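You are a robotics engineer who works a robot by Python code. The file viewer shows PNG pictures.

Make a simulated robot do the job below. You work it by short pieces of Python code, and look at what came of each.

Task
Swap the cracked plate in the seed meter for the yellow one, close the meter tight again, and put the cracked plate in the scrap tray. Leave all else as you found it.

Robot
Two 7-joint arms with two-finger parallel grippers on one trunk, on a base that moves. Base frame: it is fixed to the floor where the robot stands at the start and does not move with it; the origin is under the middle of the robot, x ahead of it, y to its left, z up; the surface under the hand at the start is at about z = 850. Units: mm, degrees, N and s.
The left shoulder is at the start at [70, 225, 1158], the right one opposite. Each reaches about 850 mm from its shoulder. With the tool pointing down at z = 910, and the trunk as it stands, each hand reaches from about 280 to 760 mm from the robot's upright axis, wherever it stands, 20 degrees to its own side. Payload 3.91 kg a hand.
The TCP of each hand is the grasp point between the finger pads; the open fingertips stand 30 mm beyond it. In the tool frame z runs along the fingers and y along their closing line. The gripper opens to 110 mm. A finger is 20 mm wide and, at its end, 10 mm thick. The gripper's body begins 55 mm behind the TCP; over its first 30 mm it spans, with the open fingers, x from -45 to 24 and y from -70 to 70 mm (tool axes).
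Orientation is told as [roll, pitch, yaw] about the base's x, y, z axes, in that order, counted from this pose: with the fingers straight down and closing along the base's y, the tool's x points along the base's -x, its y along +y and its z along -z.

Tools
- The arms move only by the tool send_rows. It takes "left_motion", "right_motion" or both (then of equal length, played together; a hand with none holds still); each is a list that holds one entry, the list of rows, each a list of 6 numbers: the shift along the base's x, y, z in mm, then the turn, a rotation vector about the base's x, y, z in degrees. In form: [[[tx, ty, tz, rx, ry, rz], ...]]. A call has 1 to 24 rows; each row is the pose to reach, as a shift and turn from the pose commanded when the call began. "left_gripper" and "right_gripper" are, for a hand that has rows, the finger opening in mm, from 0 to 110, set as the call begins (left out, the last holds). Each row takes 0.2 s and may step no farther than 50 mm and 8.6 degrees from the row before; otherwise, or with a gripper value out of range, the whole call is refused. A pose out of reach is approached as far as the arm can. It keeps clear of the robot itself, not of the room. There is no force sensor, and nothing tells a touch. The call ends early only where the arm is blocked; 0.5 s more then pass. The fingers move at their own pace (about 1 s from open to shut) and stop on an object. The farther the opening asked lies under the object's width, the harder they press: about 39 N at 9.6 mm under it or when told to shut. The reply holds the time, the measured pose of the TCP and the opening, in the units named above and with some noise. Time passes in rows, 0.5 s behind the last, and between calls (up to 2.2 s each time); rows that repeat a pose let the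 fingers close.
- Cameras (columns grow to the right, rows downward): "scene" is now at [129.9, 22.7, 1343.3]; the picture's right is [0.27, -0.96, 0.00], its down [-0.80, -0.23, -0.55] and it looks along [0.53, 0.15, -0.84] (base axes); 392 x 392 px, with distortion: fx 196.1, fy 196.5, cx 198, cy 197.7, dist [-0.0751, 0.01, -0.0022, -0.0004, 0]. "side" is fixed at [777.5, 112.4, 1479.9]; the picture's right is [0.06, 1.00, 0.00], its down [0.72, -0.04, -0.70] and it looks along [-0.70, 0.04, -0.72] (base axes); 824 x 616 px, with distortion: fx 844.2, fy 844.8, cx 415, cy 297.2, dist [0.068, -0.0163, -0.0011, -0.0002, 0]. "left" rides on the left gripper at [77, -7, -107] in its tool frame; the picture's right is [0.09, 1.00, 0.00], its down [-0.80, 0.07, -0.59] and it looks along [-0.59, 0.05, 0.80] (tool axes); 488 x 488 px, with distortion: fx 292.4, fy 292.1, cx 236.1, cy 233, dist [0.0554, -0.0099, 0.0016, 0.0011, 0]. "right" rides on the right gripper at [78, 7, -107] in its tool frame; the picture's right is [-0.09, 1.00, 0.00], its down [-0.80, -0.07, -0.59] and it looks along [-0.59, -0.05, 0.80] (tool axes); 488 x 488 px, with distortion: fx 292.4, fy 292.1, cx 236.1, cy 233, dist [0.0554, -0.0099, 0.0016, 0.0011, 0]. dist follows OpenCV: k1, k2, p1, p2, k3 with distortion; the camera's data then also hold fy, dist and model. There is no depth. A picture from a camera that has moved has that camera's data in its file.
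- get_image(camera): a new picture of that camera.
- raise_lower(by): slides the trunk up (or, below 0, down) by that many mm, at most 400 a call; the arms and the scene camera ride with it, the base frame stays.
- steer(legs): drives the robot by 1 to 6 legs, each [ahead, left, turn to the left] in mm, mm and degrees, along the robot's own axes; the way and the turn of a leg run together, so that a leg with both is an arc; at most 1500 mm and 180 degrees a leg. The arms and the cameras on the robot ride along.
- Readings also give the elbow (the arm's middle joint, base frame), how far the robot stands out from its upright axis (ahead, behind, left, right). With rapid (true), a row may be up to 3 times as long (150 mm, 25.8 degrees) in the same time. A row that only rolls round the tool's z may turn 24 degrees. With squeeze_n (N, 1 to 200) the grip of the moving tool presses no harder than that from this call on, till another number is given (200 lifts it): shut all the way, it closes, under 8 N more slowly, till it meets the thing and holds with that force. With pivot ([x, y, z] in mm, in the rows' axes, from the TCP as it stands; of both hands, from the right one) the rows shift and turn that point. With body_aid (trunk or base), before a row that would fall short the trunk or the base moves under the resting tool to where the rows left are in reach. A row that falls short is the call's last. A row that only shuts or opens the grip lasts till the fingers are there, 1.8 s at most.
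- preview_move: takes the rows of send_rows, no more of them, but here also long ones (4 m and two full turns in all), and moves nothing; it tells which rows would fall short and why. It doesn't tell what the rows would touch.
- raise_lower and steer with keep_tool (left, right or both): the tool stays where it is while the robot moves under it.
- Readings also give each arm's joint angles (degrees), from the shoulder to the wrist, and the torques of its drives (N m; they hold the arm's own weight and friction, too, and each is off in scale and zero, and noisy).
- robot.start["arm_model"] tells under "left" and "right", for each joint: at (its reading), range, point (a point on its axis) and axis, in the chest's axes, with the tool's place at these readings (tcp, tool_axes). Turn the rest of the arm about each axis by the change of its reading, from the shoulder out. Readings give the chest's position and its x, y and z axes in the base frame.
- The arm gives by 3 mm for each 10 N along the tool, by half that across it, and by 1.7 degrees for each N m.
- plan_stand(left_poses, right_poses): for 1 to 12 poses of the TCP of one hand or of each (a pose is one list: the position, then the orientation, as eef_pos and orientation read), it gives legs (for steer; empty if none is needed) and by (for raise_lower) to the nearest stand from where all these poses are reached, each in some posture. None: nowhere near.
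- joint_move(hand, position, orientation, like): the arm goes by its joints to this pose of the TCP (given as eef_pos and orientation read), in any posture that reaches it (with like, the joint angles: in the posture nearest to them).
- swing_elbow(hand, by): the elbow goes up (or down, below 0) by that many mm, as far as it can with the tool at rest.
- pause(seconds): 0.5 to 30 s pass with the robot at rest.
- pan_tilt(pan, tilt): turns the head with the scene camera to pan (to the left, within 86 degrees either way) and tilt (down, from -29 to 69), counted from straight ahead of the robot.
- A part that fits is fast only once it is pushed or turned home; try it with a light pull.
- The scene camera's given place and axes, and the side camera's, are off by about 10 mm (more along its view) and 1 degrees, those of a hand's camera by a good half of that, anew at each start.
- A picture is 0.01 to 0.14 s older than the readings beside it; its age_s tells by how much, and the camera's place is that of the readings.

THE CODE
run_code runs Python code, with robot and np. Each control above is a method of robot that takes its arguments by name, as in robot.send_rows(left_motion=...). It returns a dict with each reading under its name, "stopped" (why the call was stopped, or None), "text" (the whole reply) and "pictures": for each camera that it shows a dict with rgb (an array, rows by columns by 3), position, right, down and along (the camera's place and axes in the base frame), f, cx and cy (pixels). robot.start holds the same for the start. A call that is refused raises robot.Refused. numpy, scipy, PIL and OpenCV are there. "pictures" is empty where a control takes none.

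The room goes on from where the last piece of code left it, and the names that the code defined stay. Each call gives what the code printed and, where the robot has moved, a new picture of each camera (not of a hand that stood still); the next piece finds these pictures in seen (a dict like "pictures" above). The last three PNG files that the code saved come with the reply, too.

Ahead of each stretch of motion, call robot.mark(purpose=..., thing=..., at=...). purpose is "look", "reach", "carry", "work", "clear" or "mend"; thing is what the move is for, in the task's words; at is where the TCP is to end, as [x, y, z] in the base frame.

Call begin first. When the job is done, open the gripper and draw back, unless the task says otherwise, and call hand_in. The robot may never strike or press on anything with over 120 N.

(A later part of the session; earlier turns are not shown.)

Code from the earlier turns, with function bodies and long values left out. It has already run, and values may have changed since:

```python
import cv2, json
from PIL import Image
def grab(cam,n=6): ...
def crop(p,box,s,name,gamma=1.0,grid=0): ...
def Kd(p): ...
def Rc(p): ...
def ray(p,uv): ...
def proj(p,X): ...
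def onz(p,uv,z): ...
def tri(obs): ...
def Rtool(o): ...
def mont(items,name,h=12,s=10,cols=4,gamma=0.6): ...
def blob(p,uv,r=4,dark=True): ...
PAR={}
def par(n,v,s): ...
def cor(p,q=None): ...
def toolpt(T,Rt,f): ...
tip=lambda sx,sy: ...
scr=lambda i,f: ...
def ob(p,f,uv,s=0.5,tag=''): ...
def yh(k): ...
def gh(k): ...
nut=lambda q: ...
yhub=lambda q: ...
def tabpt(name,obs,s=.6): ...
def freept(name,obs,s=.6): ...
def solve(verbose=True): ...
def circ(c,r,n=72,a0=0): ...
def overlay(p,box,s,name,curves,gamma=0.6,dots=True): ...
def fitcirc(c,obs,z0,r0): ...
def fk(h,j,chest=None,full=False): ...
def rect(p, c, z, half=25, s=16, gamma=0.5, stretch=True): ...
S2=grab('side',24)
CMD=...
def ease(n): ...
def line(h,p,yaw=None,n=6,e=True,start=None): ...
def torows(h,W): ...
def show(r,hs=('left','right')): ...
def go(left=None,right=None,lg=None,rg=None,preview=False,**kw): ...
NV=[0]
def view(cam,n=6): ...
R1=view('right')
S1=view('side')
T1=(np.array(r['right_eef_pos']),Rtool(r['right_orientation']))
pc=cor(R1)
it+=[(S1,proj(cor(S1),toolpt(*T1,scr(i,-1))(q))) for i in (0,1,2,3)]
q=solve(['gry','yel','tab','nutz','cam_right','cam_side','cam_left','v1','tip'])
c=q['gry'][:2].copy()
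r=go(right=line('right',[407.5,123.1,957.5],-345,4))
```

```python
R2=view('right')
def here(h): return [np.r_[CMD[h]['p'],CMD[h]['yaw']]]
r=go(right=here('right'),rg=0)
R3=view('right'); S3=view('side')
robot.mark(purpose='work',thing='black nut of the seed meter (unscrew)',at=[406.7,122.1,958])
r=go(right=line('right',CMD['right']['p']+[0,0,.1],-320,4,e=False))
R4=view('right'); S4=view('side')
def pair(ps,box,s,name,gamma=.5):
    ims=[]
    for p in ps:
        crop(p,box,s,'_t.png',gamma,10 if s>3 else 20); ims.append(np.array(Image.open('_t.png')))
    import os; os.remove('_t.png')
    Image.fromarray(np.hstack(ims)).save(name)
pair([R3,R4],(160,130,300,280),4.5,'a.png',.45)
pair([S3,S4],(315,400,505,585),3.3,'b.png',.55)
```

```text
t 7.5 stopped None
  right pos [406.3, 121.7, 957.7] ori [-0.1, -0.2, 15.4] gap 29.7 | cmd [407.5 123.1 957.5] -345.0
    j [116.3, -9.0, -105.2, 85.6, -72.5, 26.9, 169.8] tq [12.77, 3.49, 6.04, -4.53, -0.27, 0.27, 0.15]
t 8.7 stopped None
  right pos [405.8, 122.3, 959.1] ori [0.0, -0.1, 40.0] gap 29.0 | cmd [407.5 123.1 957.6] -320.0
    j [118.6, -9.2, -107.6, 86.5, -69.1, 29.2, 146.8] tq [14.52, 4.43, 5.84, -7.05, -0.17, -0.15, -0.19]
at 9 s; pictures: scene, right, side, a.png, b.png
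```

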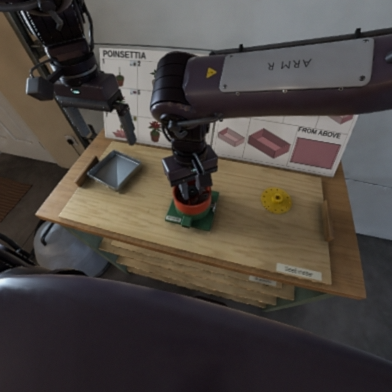

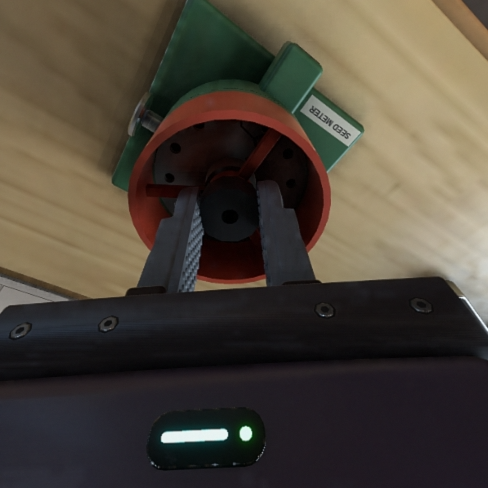

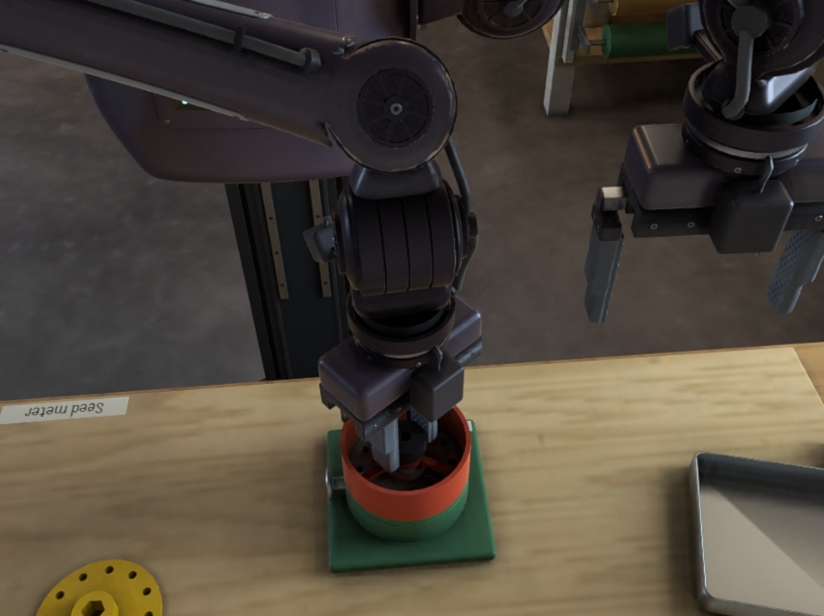

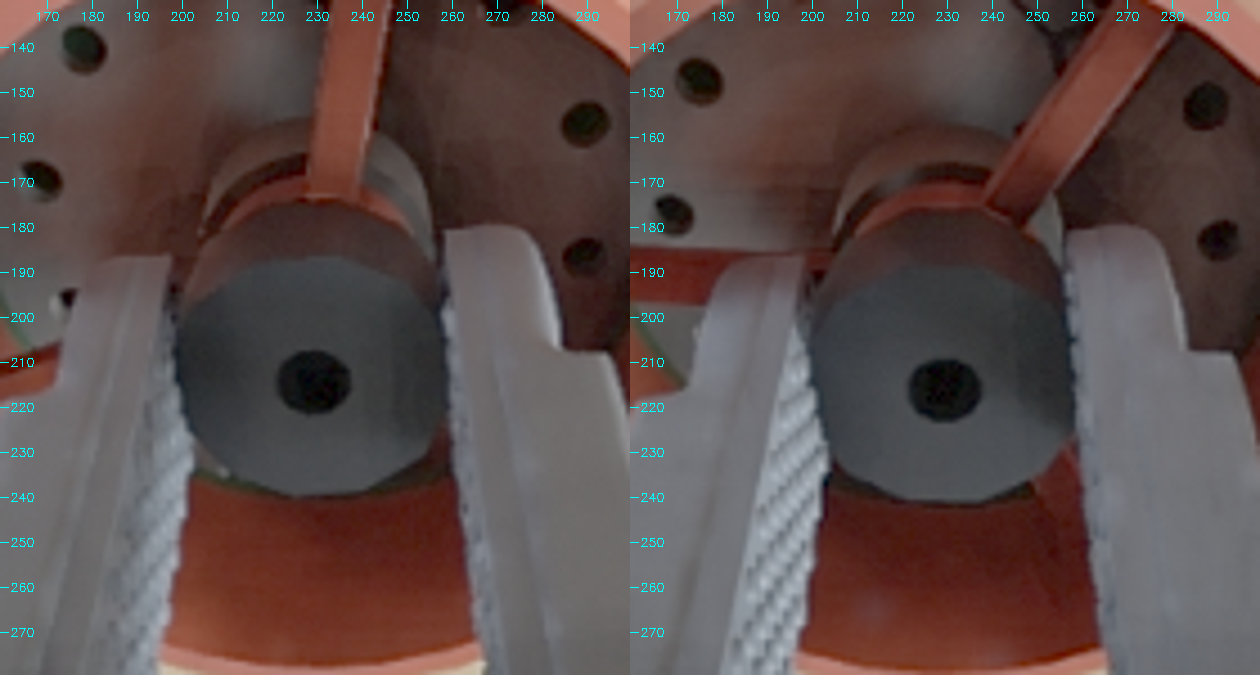

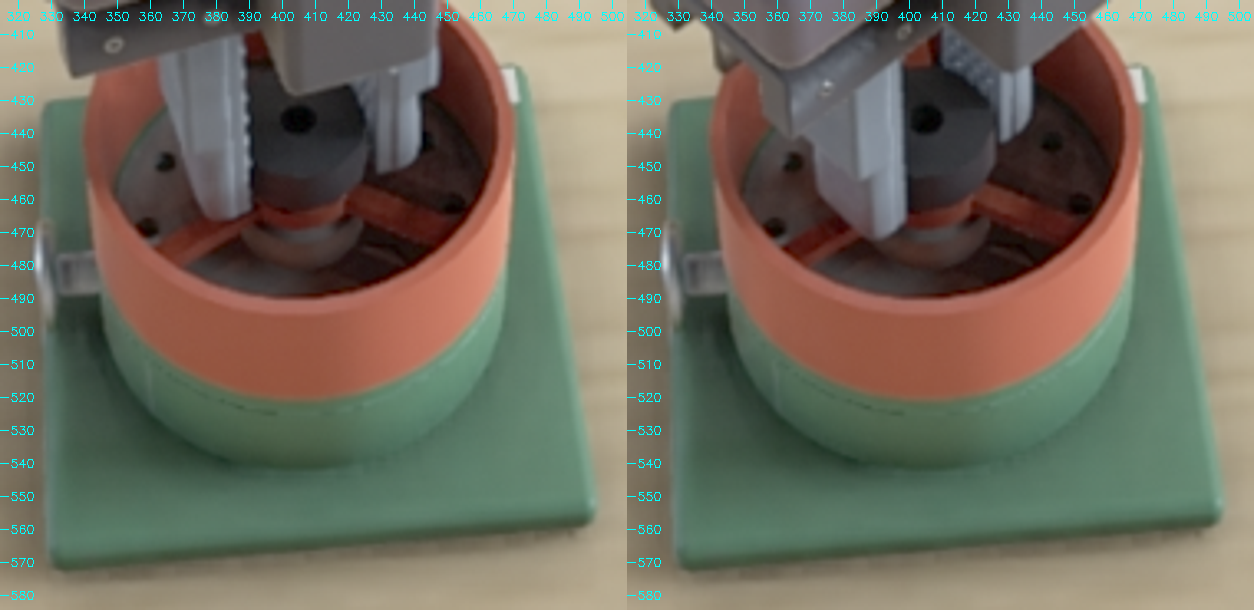

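```python
W=line('right',CMD['right']['p']+[0,0,2.0],-5,18,e=False)
try:
    r=go(right=W)
except robot.Refused as e:
    print('refused',e); r=go(right=W,rapid=True)
R5=view('right'); S5=view('side')
pair([R4,R5],(160,130,300,280),4.5,'a.png',.45)
pair([S3,S5],(355,400,455,500),6,'b.png',.5)
for p in (S1,S3,S4,S5): print(blob(p,(405,435),8))
```

```text
t 12.7 stopped None
  right pos [405.2, 120.9, 959.9] ori [0.2, 0.0, -4.7] gap 28.7 | cmd [407.5 123.1 959.6] -5.0
    j [134.4, -14.2, -122.6, 91.8, -42.6, 41.2, -154.0] tq [13.96, 7.39, 4.37, -9.67, -0.26, -0.04, 0.03]
[405.07 435.92]
[404.95 435.94]
[405.38 435.01]
[405.32 435.24]
at 13 s; pictures: scene, right, side, a.png, b.png
```

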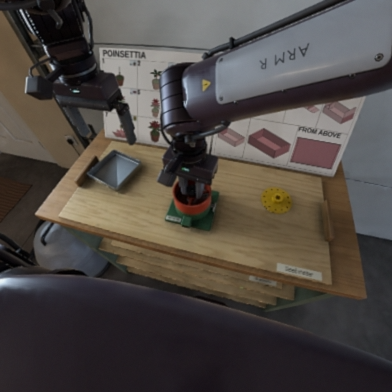

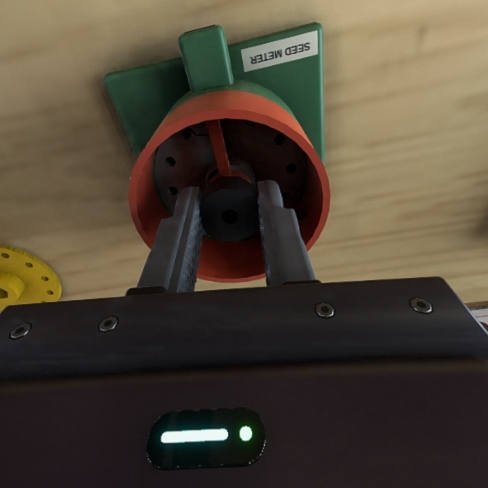

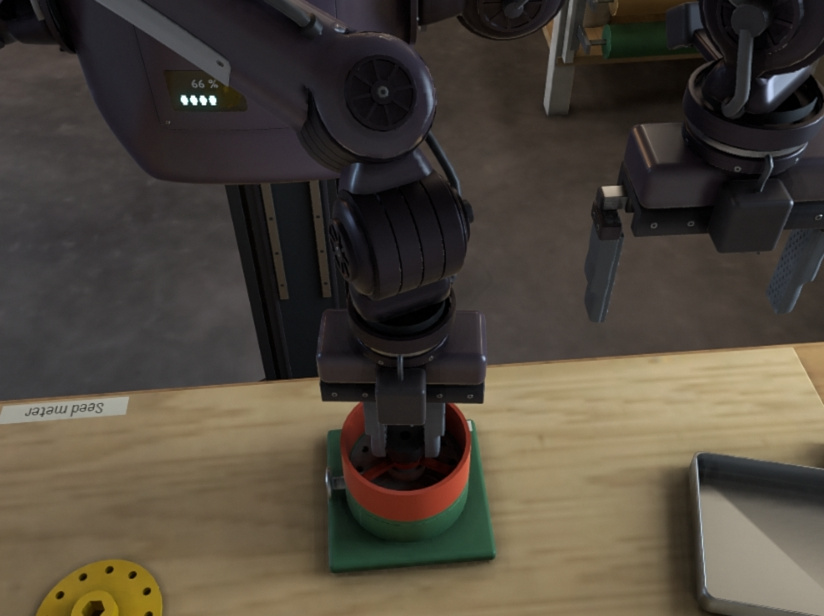

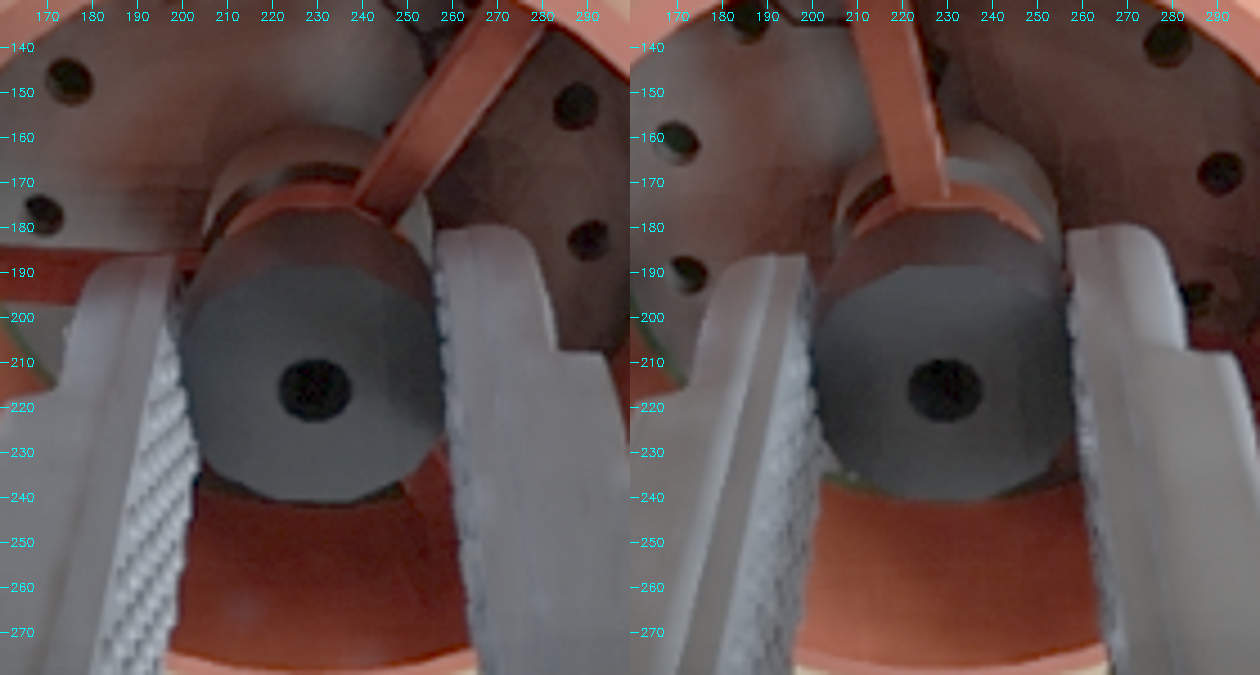

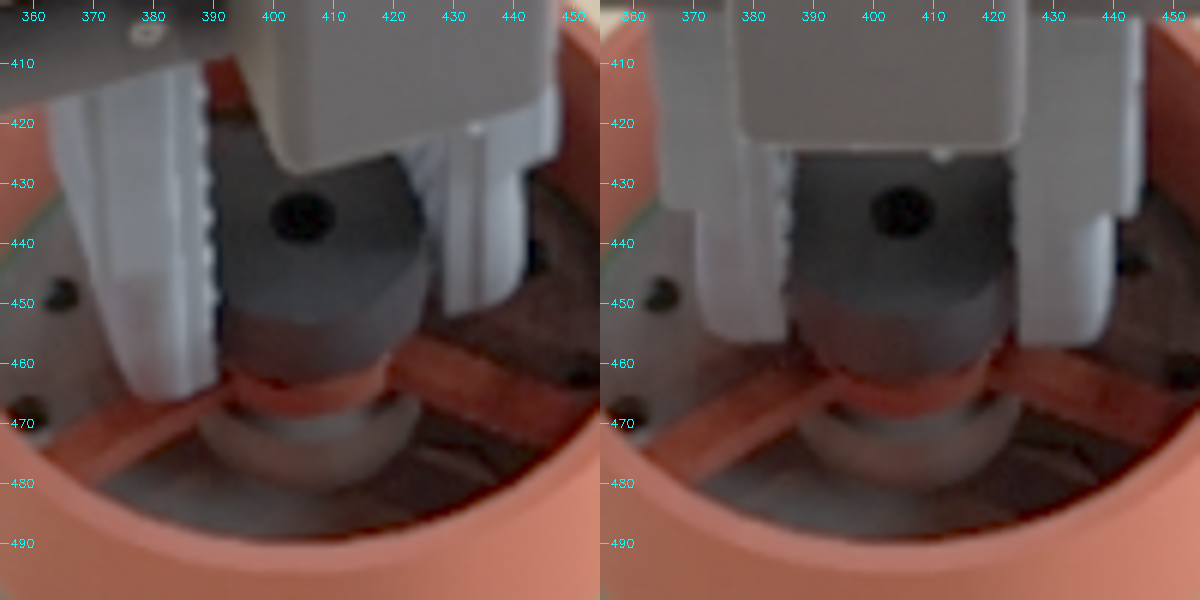

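```python
r=go(right=line('right',CMD['right']['p']+[0,0,4.0],None,2,e=False))
R6=view('right'); S6=view('side')
pair([R5,R6],(160,130,300,280),4.5,'a.png',.45)
pair([S5,S6],(355,400,455,500),6,'b.png',.5)
for p in (S5,S6): print(blob(p,(405,434),7))
for p in (R3,R4,R5,R6): print(blob(p,(229.5,216),11))
```

```text
t 13.3 stopped None
  right pos [405.3, 120.8, 960.0] ori [0.2, 0.1, -4.8] gap 28.7 | cmd [407.5 123.1 963.6] -5.0
    j [134.5, -14.0, -122.5, 92.0, -42.5, 41.1, -153.9] tq [17.59, 10.84, 5.82, -12.53, -0.32, 0.16, 0.0]
[405.13 435.13]
[405.08 435.15]
[229.23 214.53]
[229.63 216.08]
[229.63 216.16]
[229.56 216.16]
at 13 s; pictures: scene, side, a.png, b.png
```

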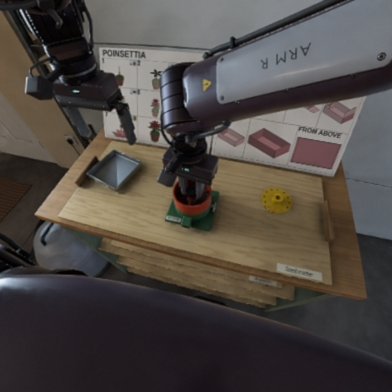

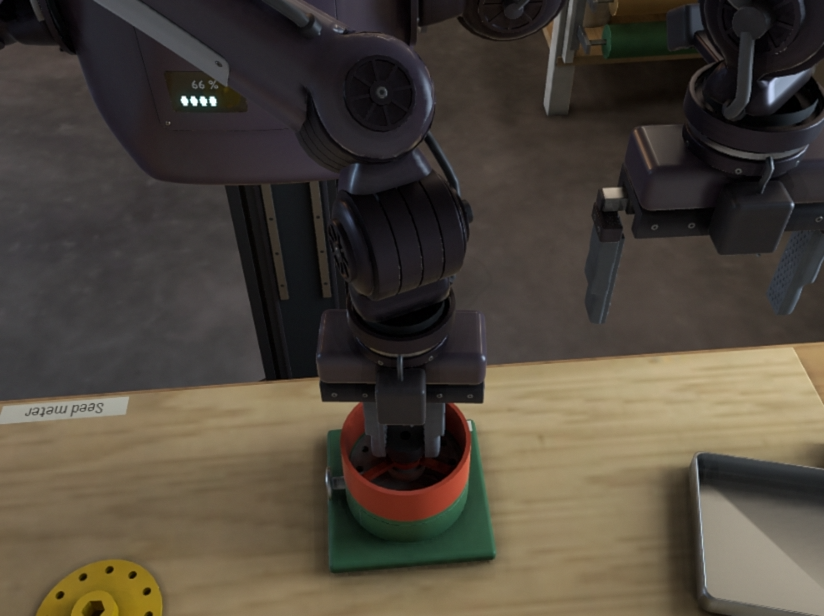

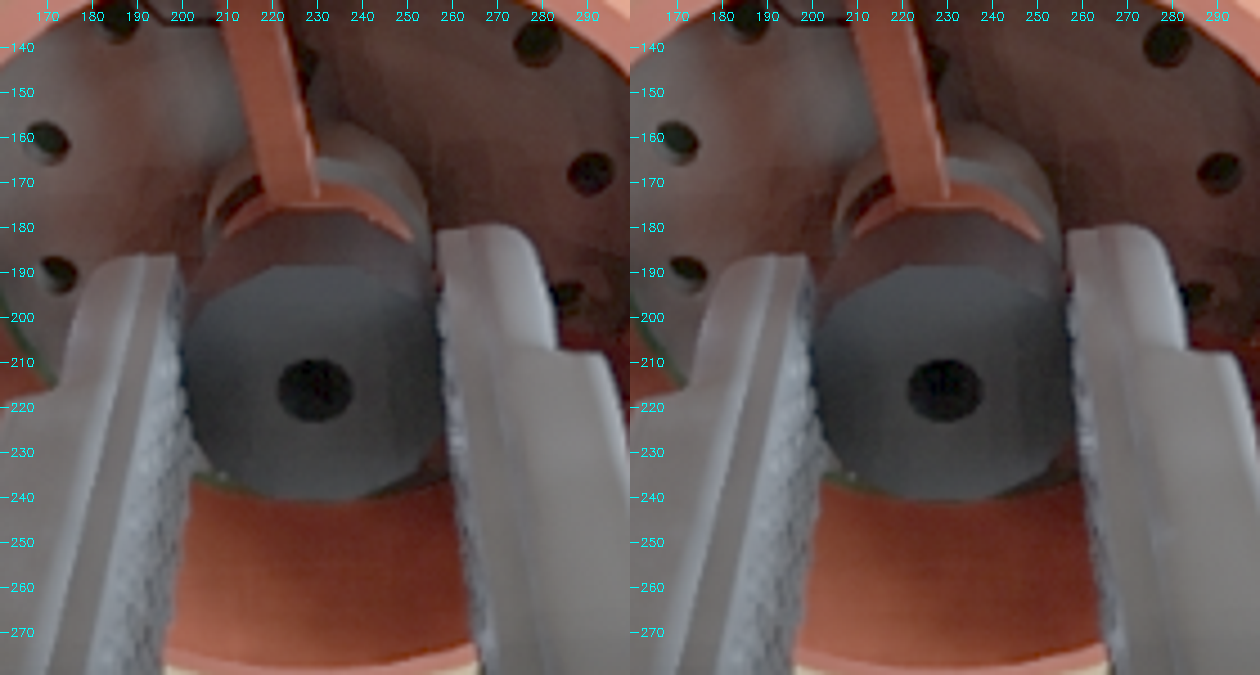

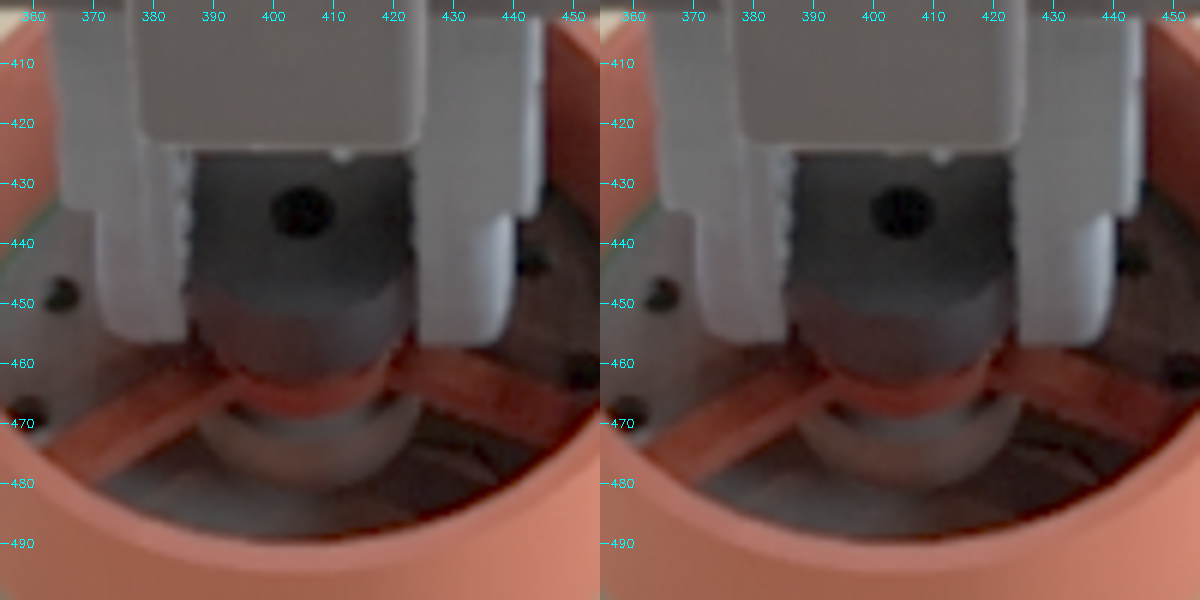

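```python
for p,z in ((R2,943.6),(R3,943.6),(R4,943.7),(R5,944.8),(R6,944.8)):
    print(onz(cor(p),blob(p,(229.5,215),11),z))
p0=CMD['right']['p'].copy()
r=go(right=here('right')+line('right',[407.5,123.1,958.6],-335,15,e=False),rg=42)
```

```text
[404.76 123.33 943.6 ]
[405.14 122.21 943.6 ]
[405.12 122.79 943.7 ]
[405.   121.84 944.8 ]
[405.13 121.73 944.8 ]
t 17.4 stopped None
  right pos [406.9, 122.8, 960.0] ori [0.1, 0.2, 24.8] gap 41.5 | cmd [407.5 123.1 958.6] -335.0
    j [116.3, -8.9, -104.8, 85.0, -73.1, 27.4, 159.9] tq [14.15, 3.66, 6.39, -5.8, 0.08, 0.11, -0.04]
at 17 s; pictures: scene, right, side
```

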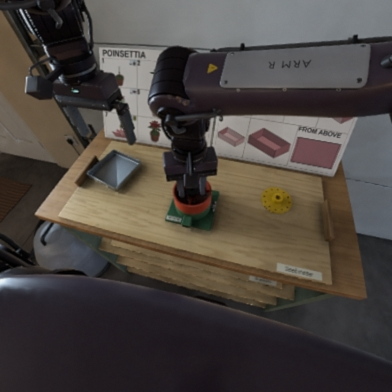

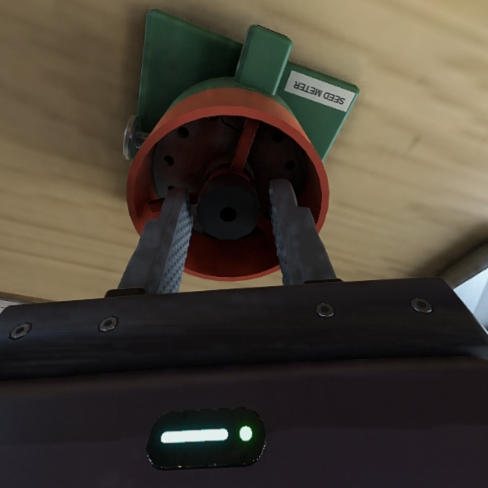

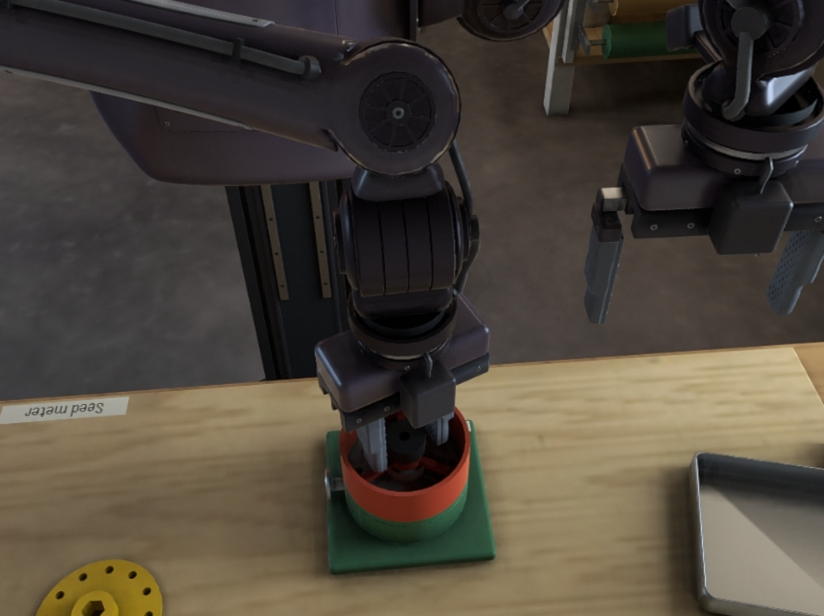

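```python
R7=view('right'); S7=view('side')
def reg(a,b,box,mode=cv2.MOTION_EUCLIDEAN):
    A=a['rgb'].astype(np.float32).mean(2)[box[1]:box[3],box[0]:box[2]]; B=b['rgb'].astype(np.float32).mean(2)[box[1]:box[3],box[0]:box[2]]
    w=np.eye(2,3,dtype=np.float32)
    cc,w=cv2.findTransformECC(A,B,w,mode,(3,100,1e-6),None,3)
    ctr=np.array([(box[2]-box[0])/2,(box[3]-box[1])/2,1])
    return np.r_[w@ctr-ctr[:2],np.degrees(np.arctan2(w[1,0],w[0,0])),cc]
for p in (S1,S3,S4,S5,S6,S7): print(reg(S2,p,(320,495,505,580)),reg(S2,p,(20,550,170,616)))
print(onz(cor(R7),blob(R7,(228,214),11),944.8), blob(S7,(405,435),7))
pair([S2,S7],(315,400,505,585),3.3,'b.png',.55)
pair([R6,R7],(160,130,300,280),4.5,'a.png',.45)
```

```text
[ 0.01 -0.02  0.01  1.  ] [-0.01  0.01 -0.01  0.99]
[-0.01  0.   -0.01  1.  ] [-0.02  0.   -0.01  0.99]
[-0.06  0.03 -0.03  1.  ] [-0.02  0.01 -0.03  0.98]
[ 0.01 -0.02  0.01  1.  ] [-0.03 -0.01 -0.02  0.99]
[-0.02  0.01 -0.03  1.  ] [-0.01 -0.   -0.01  0.99]
[-0.38  0.73 -0.47  0.99] [-0.02 -0.   -0.02  0.98]
[405.03 122.85 944.8 ] [404.29 435.67]
at 17 s; pictures: b.png, a.png
```

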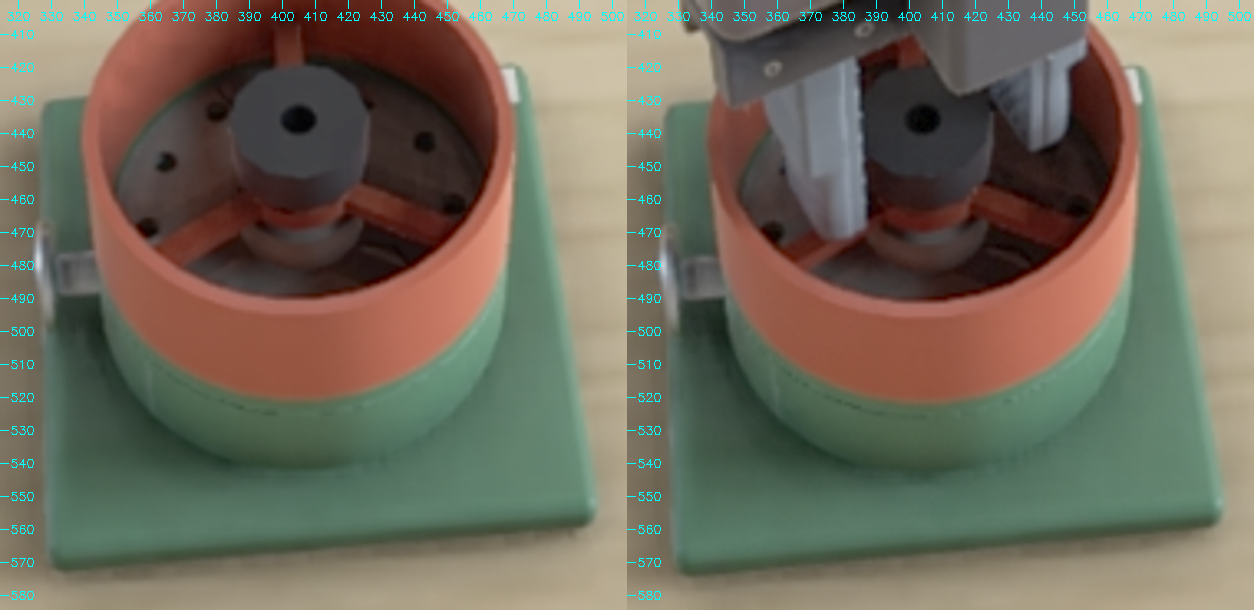

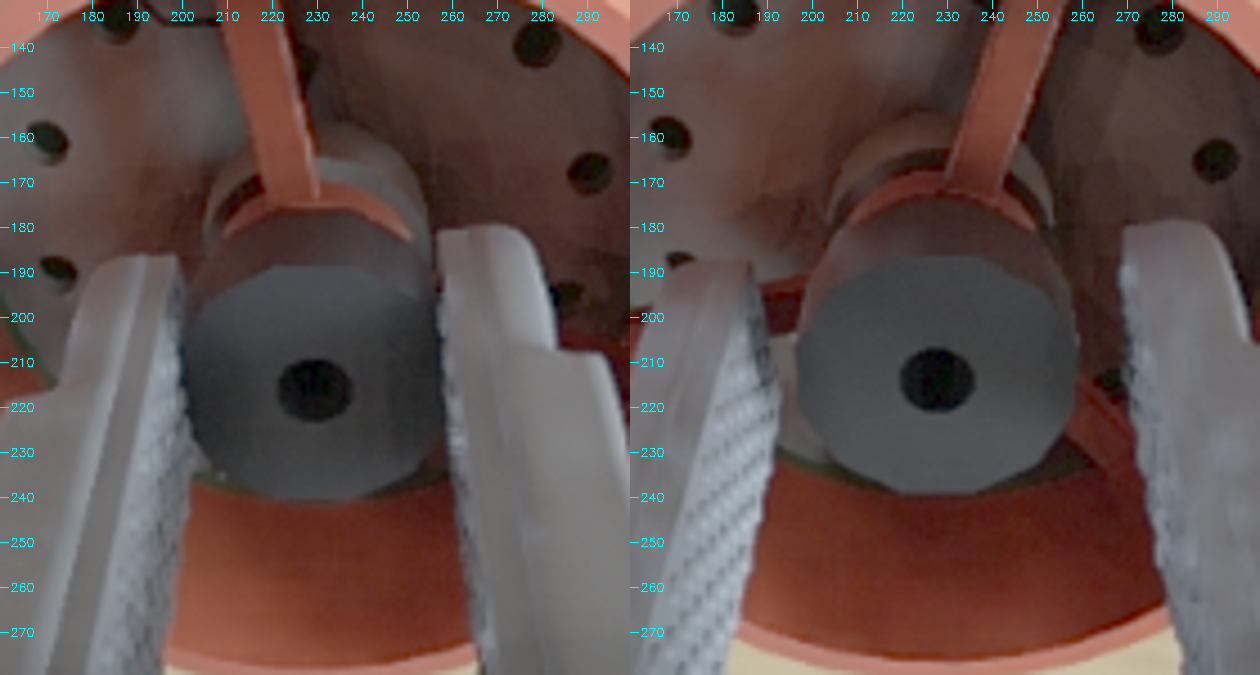

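```python
p1=np.array([406.7,122.0,958.6])
W=[np.r_[p1,-335]]*4+line('right',p1+[0,0,3.3],-5,16,e=False,start=(p1,-335))
r=go(right=W,rg=0)
R8=view('right'); S8=view('side')
print(reg(S2,S8,(320,495,505,580)),blob(S8,(405,434),7),blob(R8,(229,215),11))
pair([S5,S8],(355,400,455,500),6,'b.png',.5)
pair([R6,R8],(160,130,300,280),4.5,'a.png',.45)
```

```text
t 21.8 stopped None
  right pos [406.2, 121.3, 959.4] ori [0.1, 0.1, -4.5] gap 30.6 | cmd [406.7 122.  961.9] -5.0
    j [134.8, -14.1, -122.7, 92.2, -42.1, 41.2, -153.8] tq [14.31, 8.98, 5.01, -8.57, -0.25, 0.76, -0.07]
[-0.44  0.65 -0.5   0.99] [404.11 434.94] [229.64 217.72]
at 22 s; pictures: scene, right, side, b.png, a.png
```

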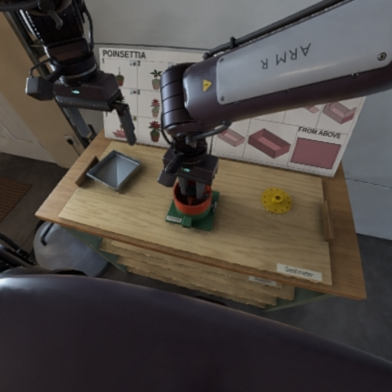

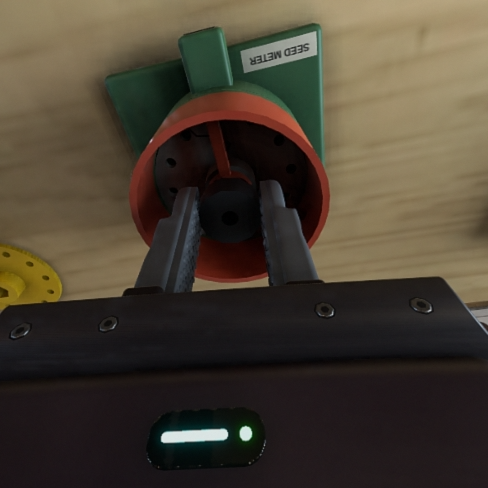

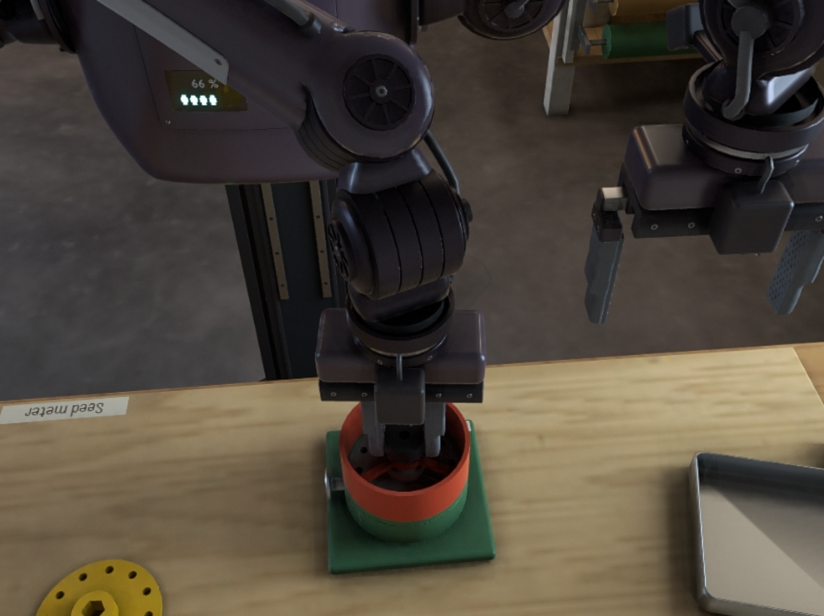

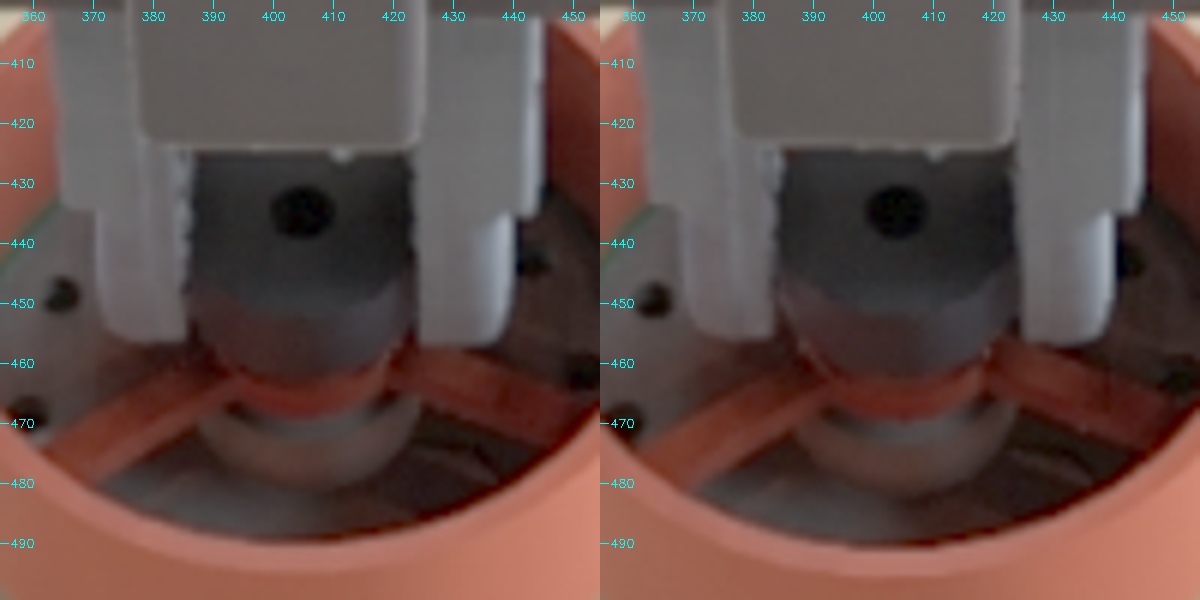

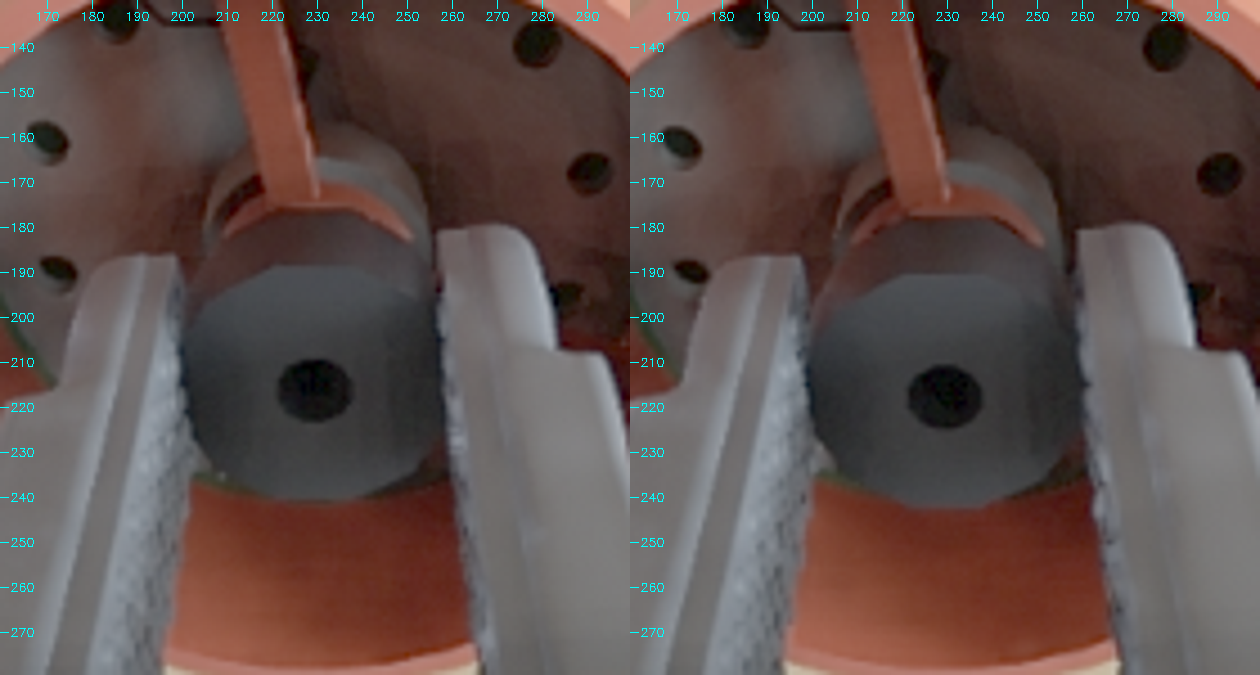

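```python
def nutrise(Sx):
    g=reg(S2,Sx,(320,495,505,580)); b=blob(Sx,(404.3,blobv[0]),7); blobv[0]=b[1]
    return g,b,(435.92+g[1]-b[1])/0.715
blobv=[434.5]
def stroke(z):
    p1=np.array([406.7,122.0,z])
    go(right=here('right')+line('right',p1,-335,15,e=False),rg=42)
    r=go(right=here('right')+line('right',p1+[0,0,3.3],-5,15,e=False),rg=0)
    Sx=view('side'); Rx=view('right')
    print(nutrise(Sx),blob(Rx,(229,216),11))
    return Sx,Rx
S9,R9=stroke(959.6)
pair([S8,S9],(355,400,455,500),6,'b.png',.5)
pair([R8,R9],(160,130,300,280),4.5,'a.png',.45)
```

```text
t 25.9 stopped None
  right pos [406.5, 120.0, 960.8] ori [0.0, 0.1, 25.0] gap 41.7 | cmd [406.7 122.  959.6] -335.0
    j [115.1, -8.5, -103.6, 85.1, -74.7, 26.1, 159.0] tq [13.45, 4.22, 6.98, -5.76, -0.1, -0.04, -0.01]
t 30.0 stopped None
  right pos [404.5, 120.8, 962.4] ori [0.1, 0.2, -4.8] gap 30.2 | cmd [406.7 122.  962.9] -5.0
    j [134.8, -14.0, -122.5, 92.0, -42.5, 41.6, -153.9] tq [13.26, 8.9, 3.71, -9.69, -0.41, 0.1, -0.08]
(array([-0.5 ,  0.58, -0.49,  0.99]), array([404.23, 434.05]), np.float64(3.429531118001387)) [229.79 217.53]
at 30 s; pictures: scene, side, b.png, a.png
```

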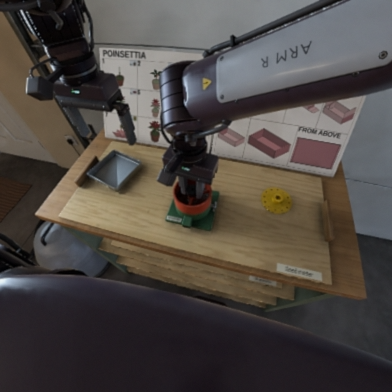

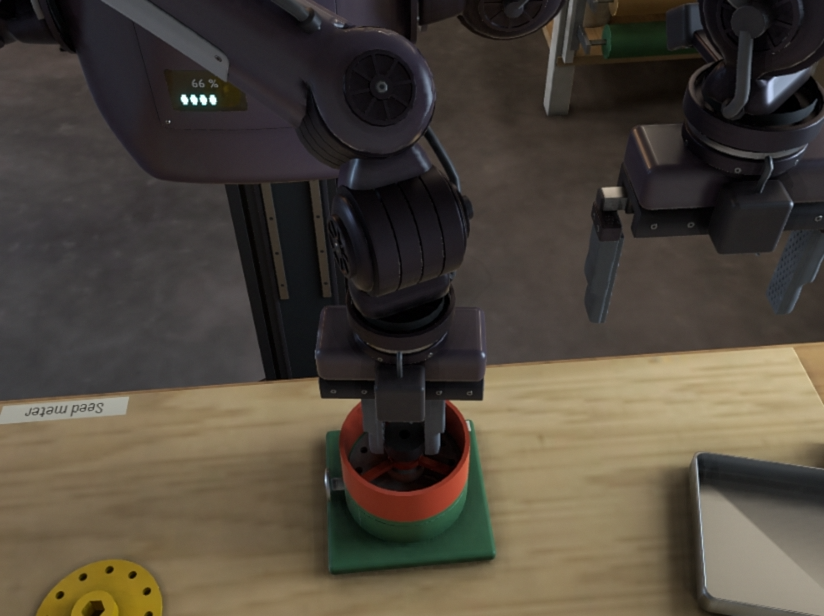

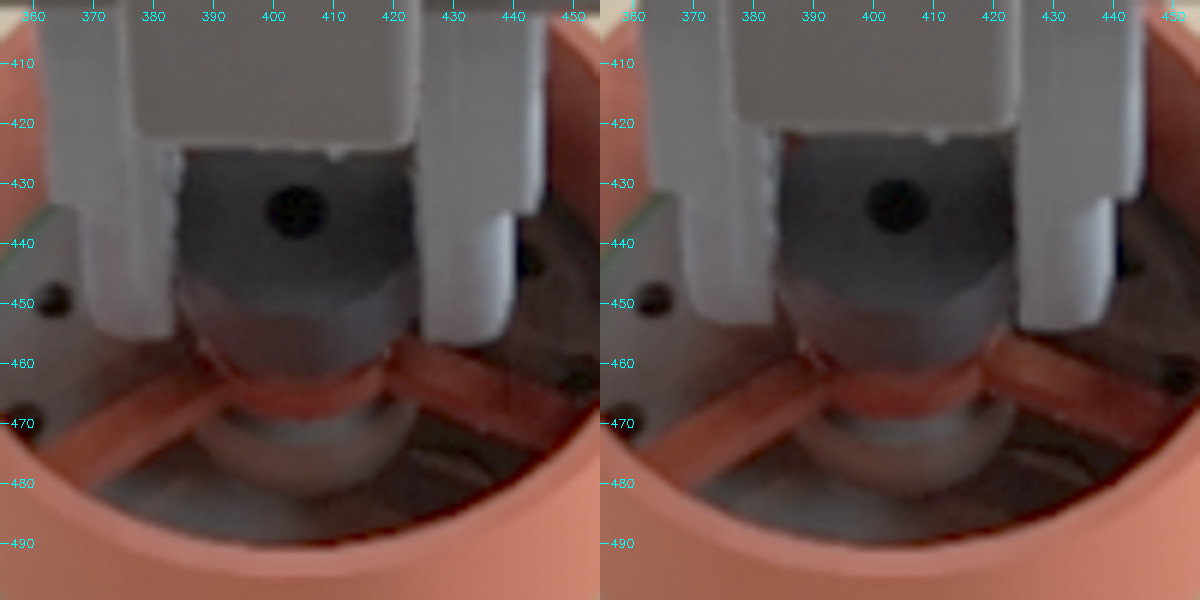

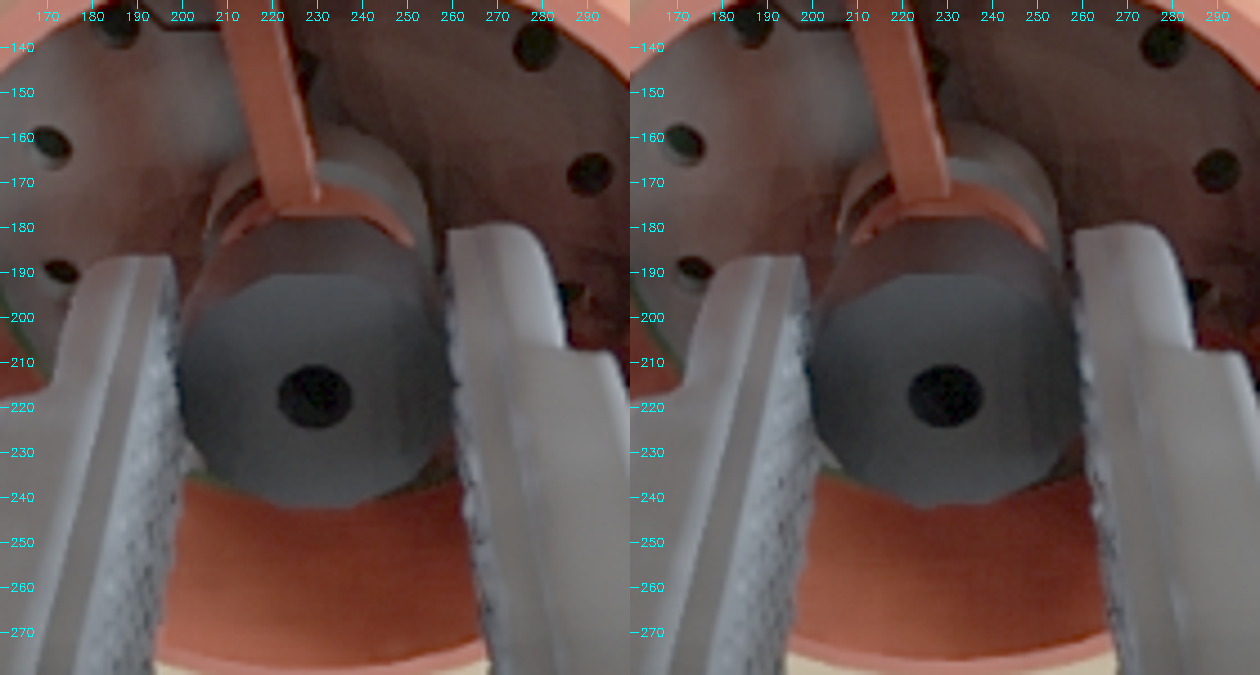

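```python
TURN=1000; rise=3.45
for i in range(2):
    Sx,Rx=stroke(957.3+rise); TURN+=330
    g,b,m=nutrise(Sx); exp=TURN/360*1.25; print('turn',TURN,'rise',m,'expected',exp)
    rise=exp
    if abs(m-exp)>0.5: break
pair([S9,Sx],(355,400,455,500),6,'b.png',.5)
pair([R9,Rx],(160,130,300,280),4.5,'a.png',.45)
```

```text
t 34.1 stopped None
  right pos [404.7, 120.7, 962.5] ori [0.0, 0.4, 24.7] gap 42.0 | cmd [406.7  122.   960.75] -335.0
    j [116.5, -8.7, -104.9, 85.7, -72.9, 27.5, 160.3] tq [13.58, 4.13, 6.67, -5.79, -0.12, -0.04, -0.04]
t 38.2 stopped None
  right pos [404.8, 121.1, 963.1] ori [0.1, 0.0, -4.4] gap 28.8 | cmd [406.7  122.   964.05] -5.0
    j [134.6, -13.7, -122.2, 92.0, -43.2, 41.4, -154.6] tq [14.02, 8.4, 4.07, -8.21, -0.44, 0.62, -0.07]
(array([-0.54,  0.48, -0.48,  0.99]), array([403.98, 433.06]), np.float64(4.662265866156488)) [229.68 217.32]
turn 1330 rise 4.662265866156488 expected 4.618055555555555
t 42.2 stopped None
  right pos [405.6, 120.0, 962.8] ori [0.0, 0.1, 25.0] gap 42.4 | cmd [406.7  122.   961.92] -335.0
    j [116.9, -8.6, -105.1, 85.7, -72.6, 27.8, 160.2] tq [13.41, 3.77, 6.57, -6.35, -0.1, 0.06, 0.02]
t 46.3 stopped None
  right pos [405.7, 120.7, 966.2] ori [0.1, 0.2, -4.5] gap 30.5 | cmd [406.7  122.   965.22] -5.0
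    j [134.9, -13.7, -122.2, 91.8, -43.1, 41.9, -154.6] tq [12.58, 6.51, 3.9, -8.5, 0.0, 0.09, -0.02]
(array([-0.55,  0.4 , -0.47,  0.99]), array([403.  , 430.76]), np.float64(7.777413307897539)) [229.66 217.44]
turn 1660 rise 7.777413307897539 expected 5.763888888888888
at 46 s; pictures: scene, right, side, b.png, a.png
```

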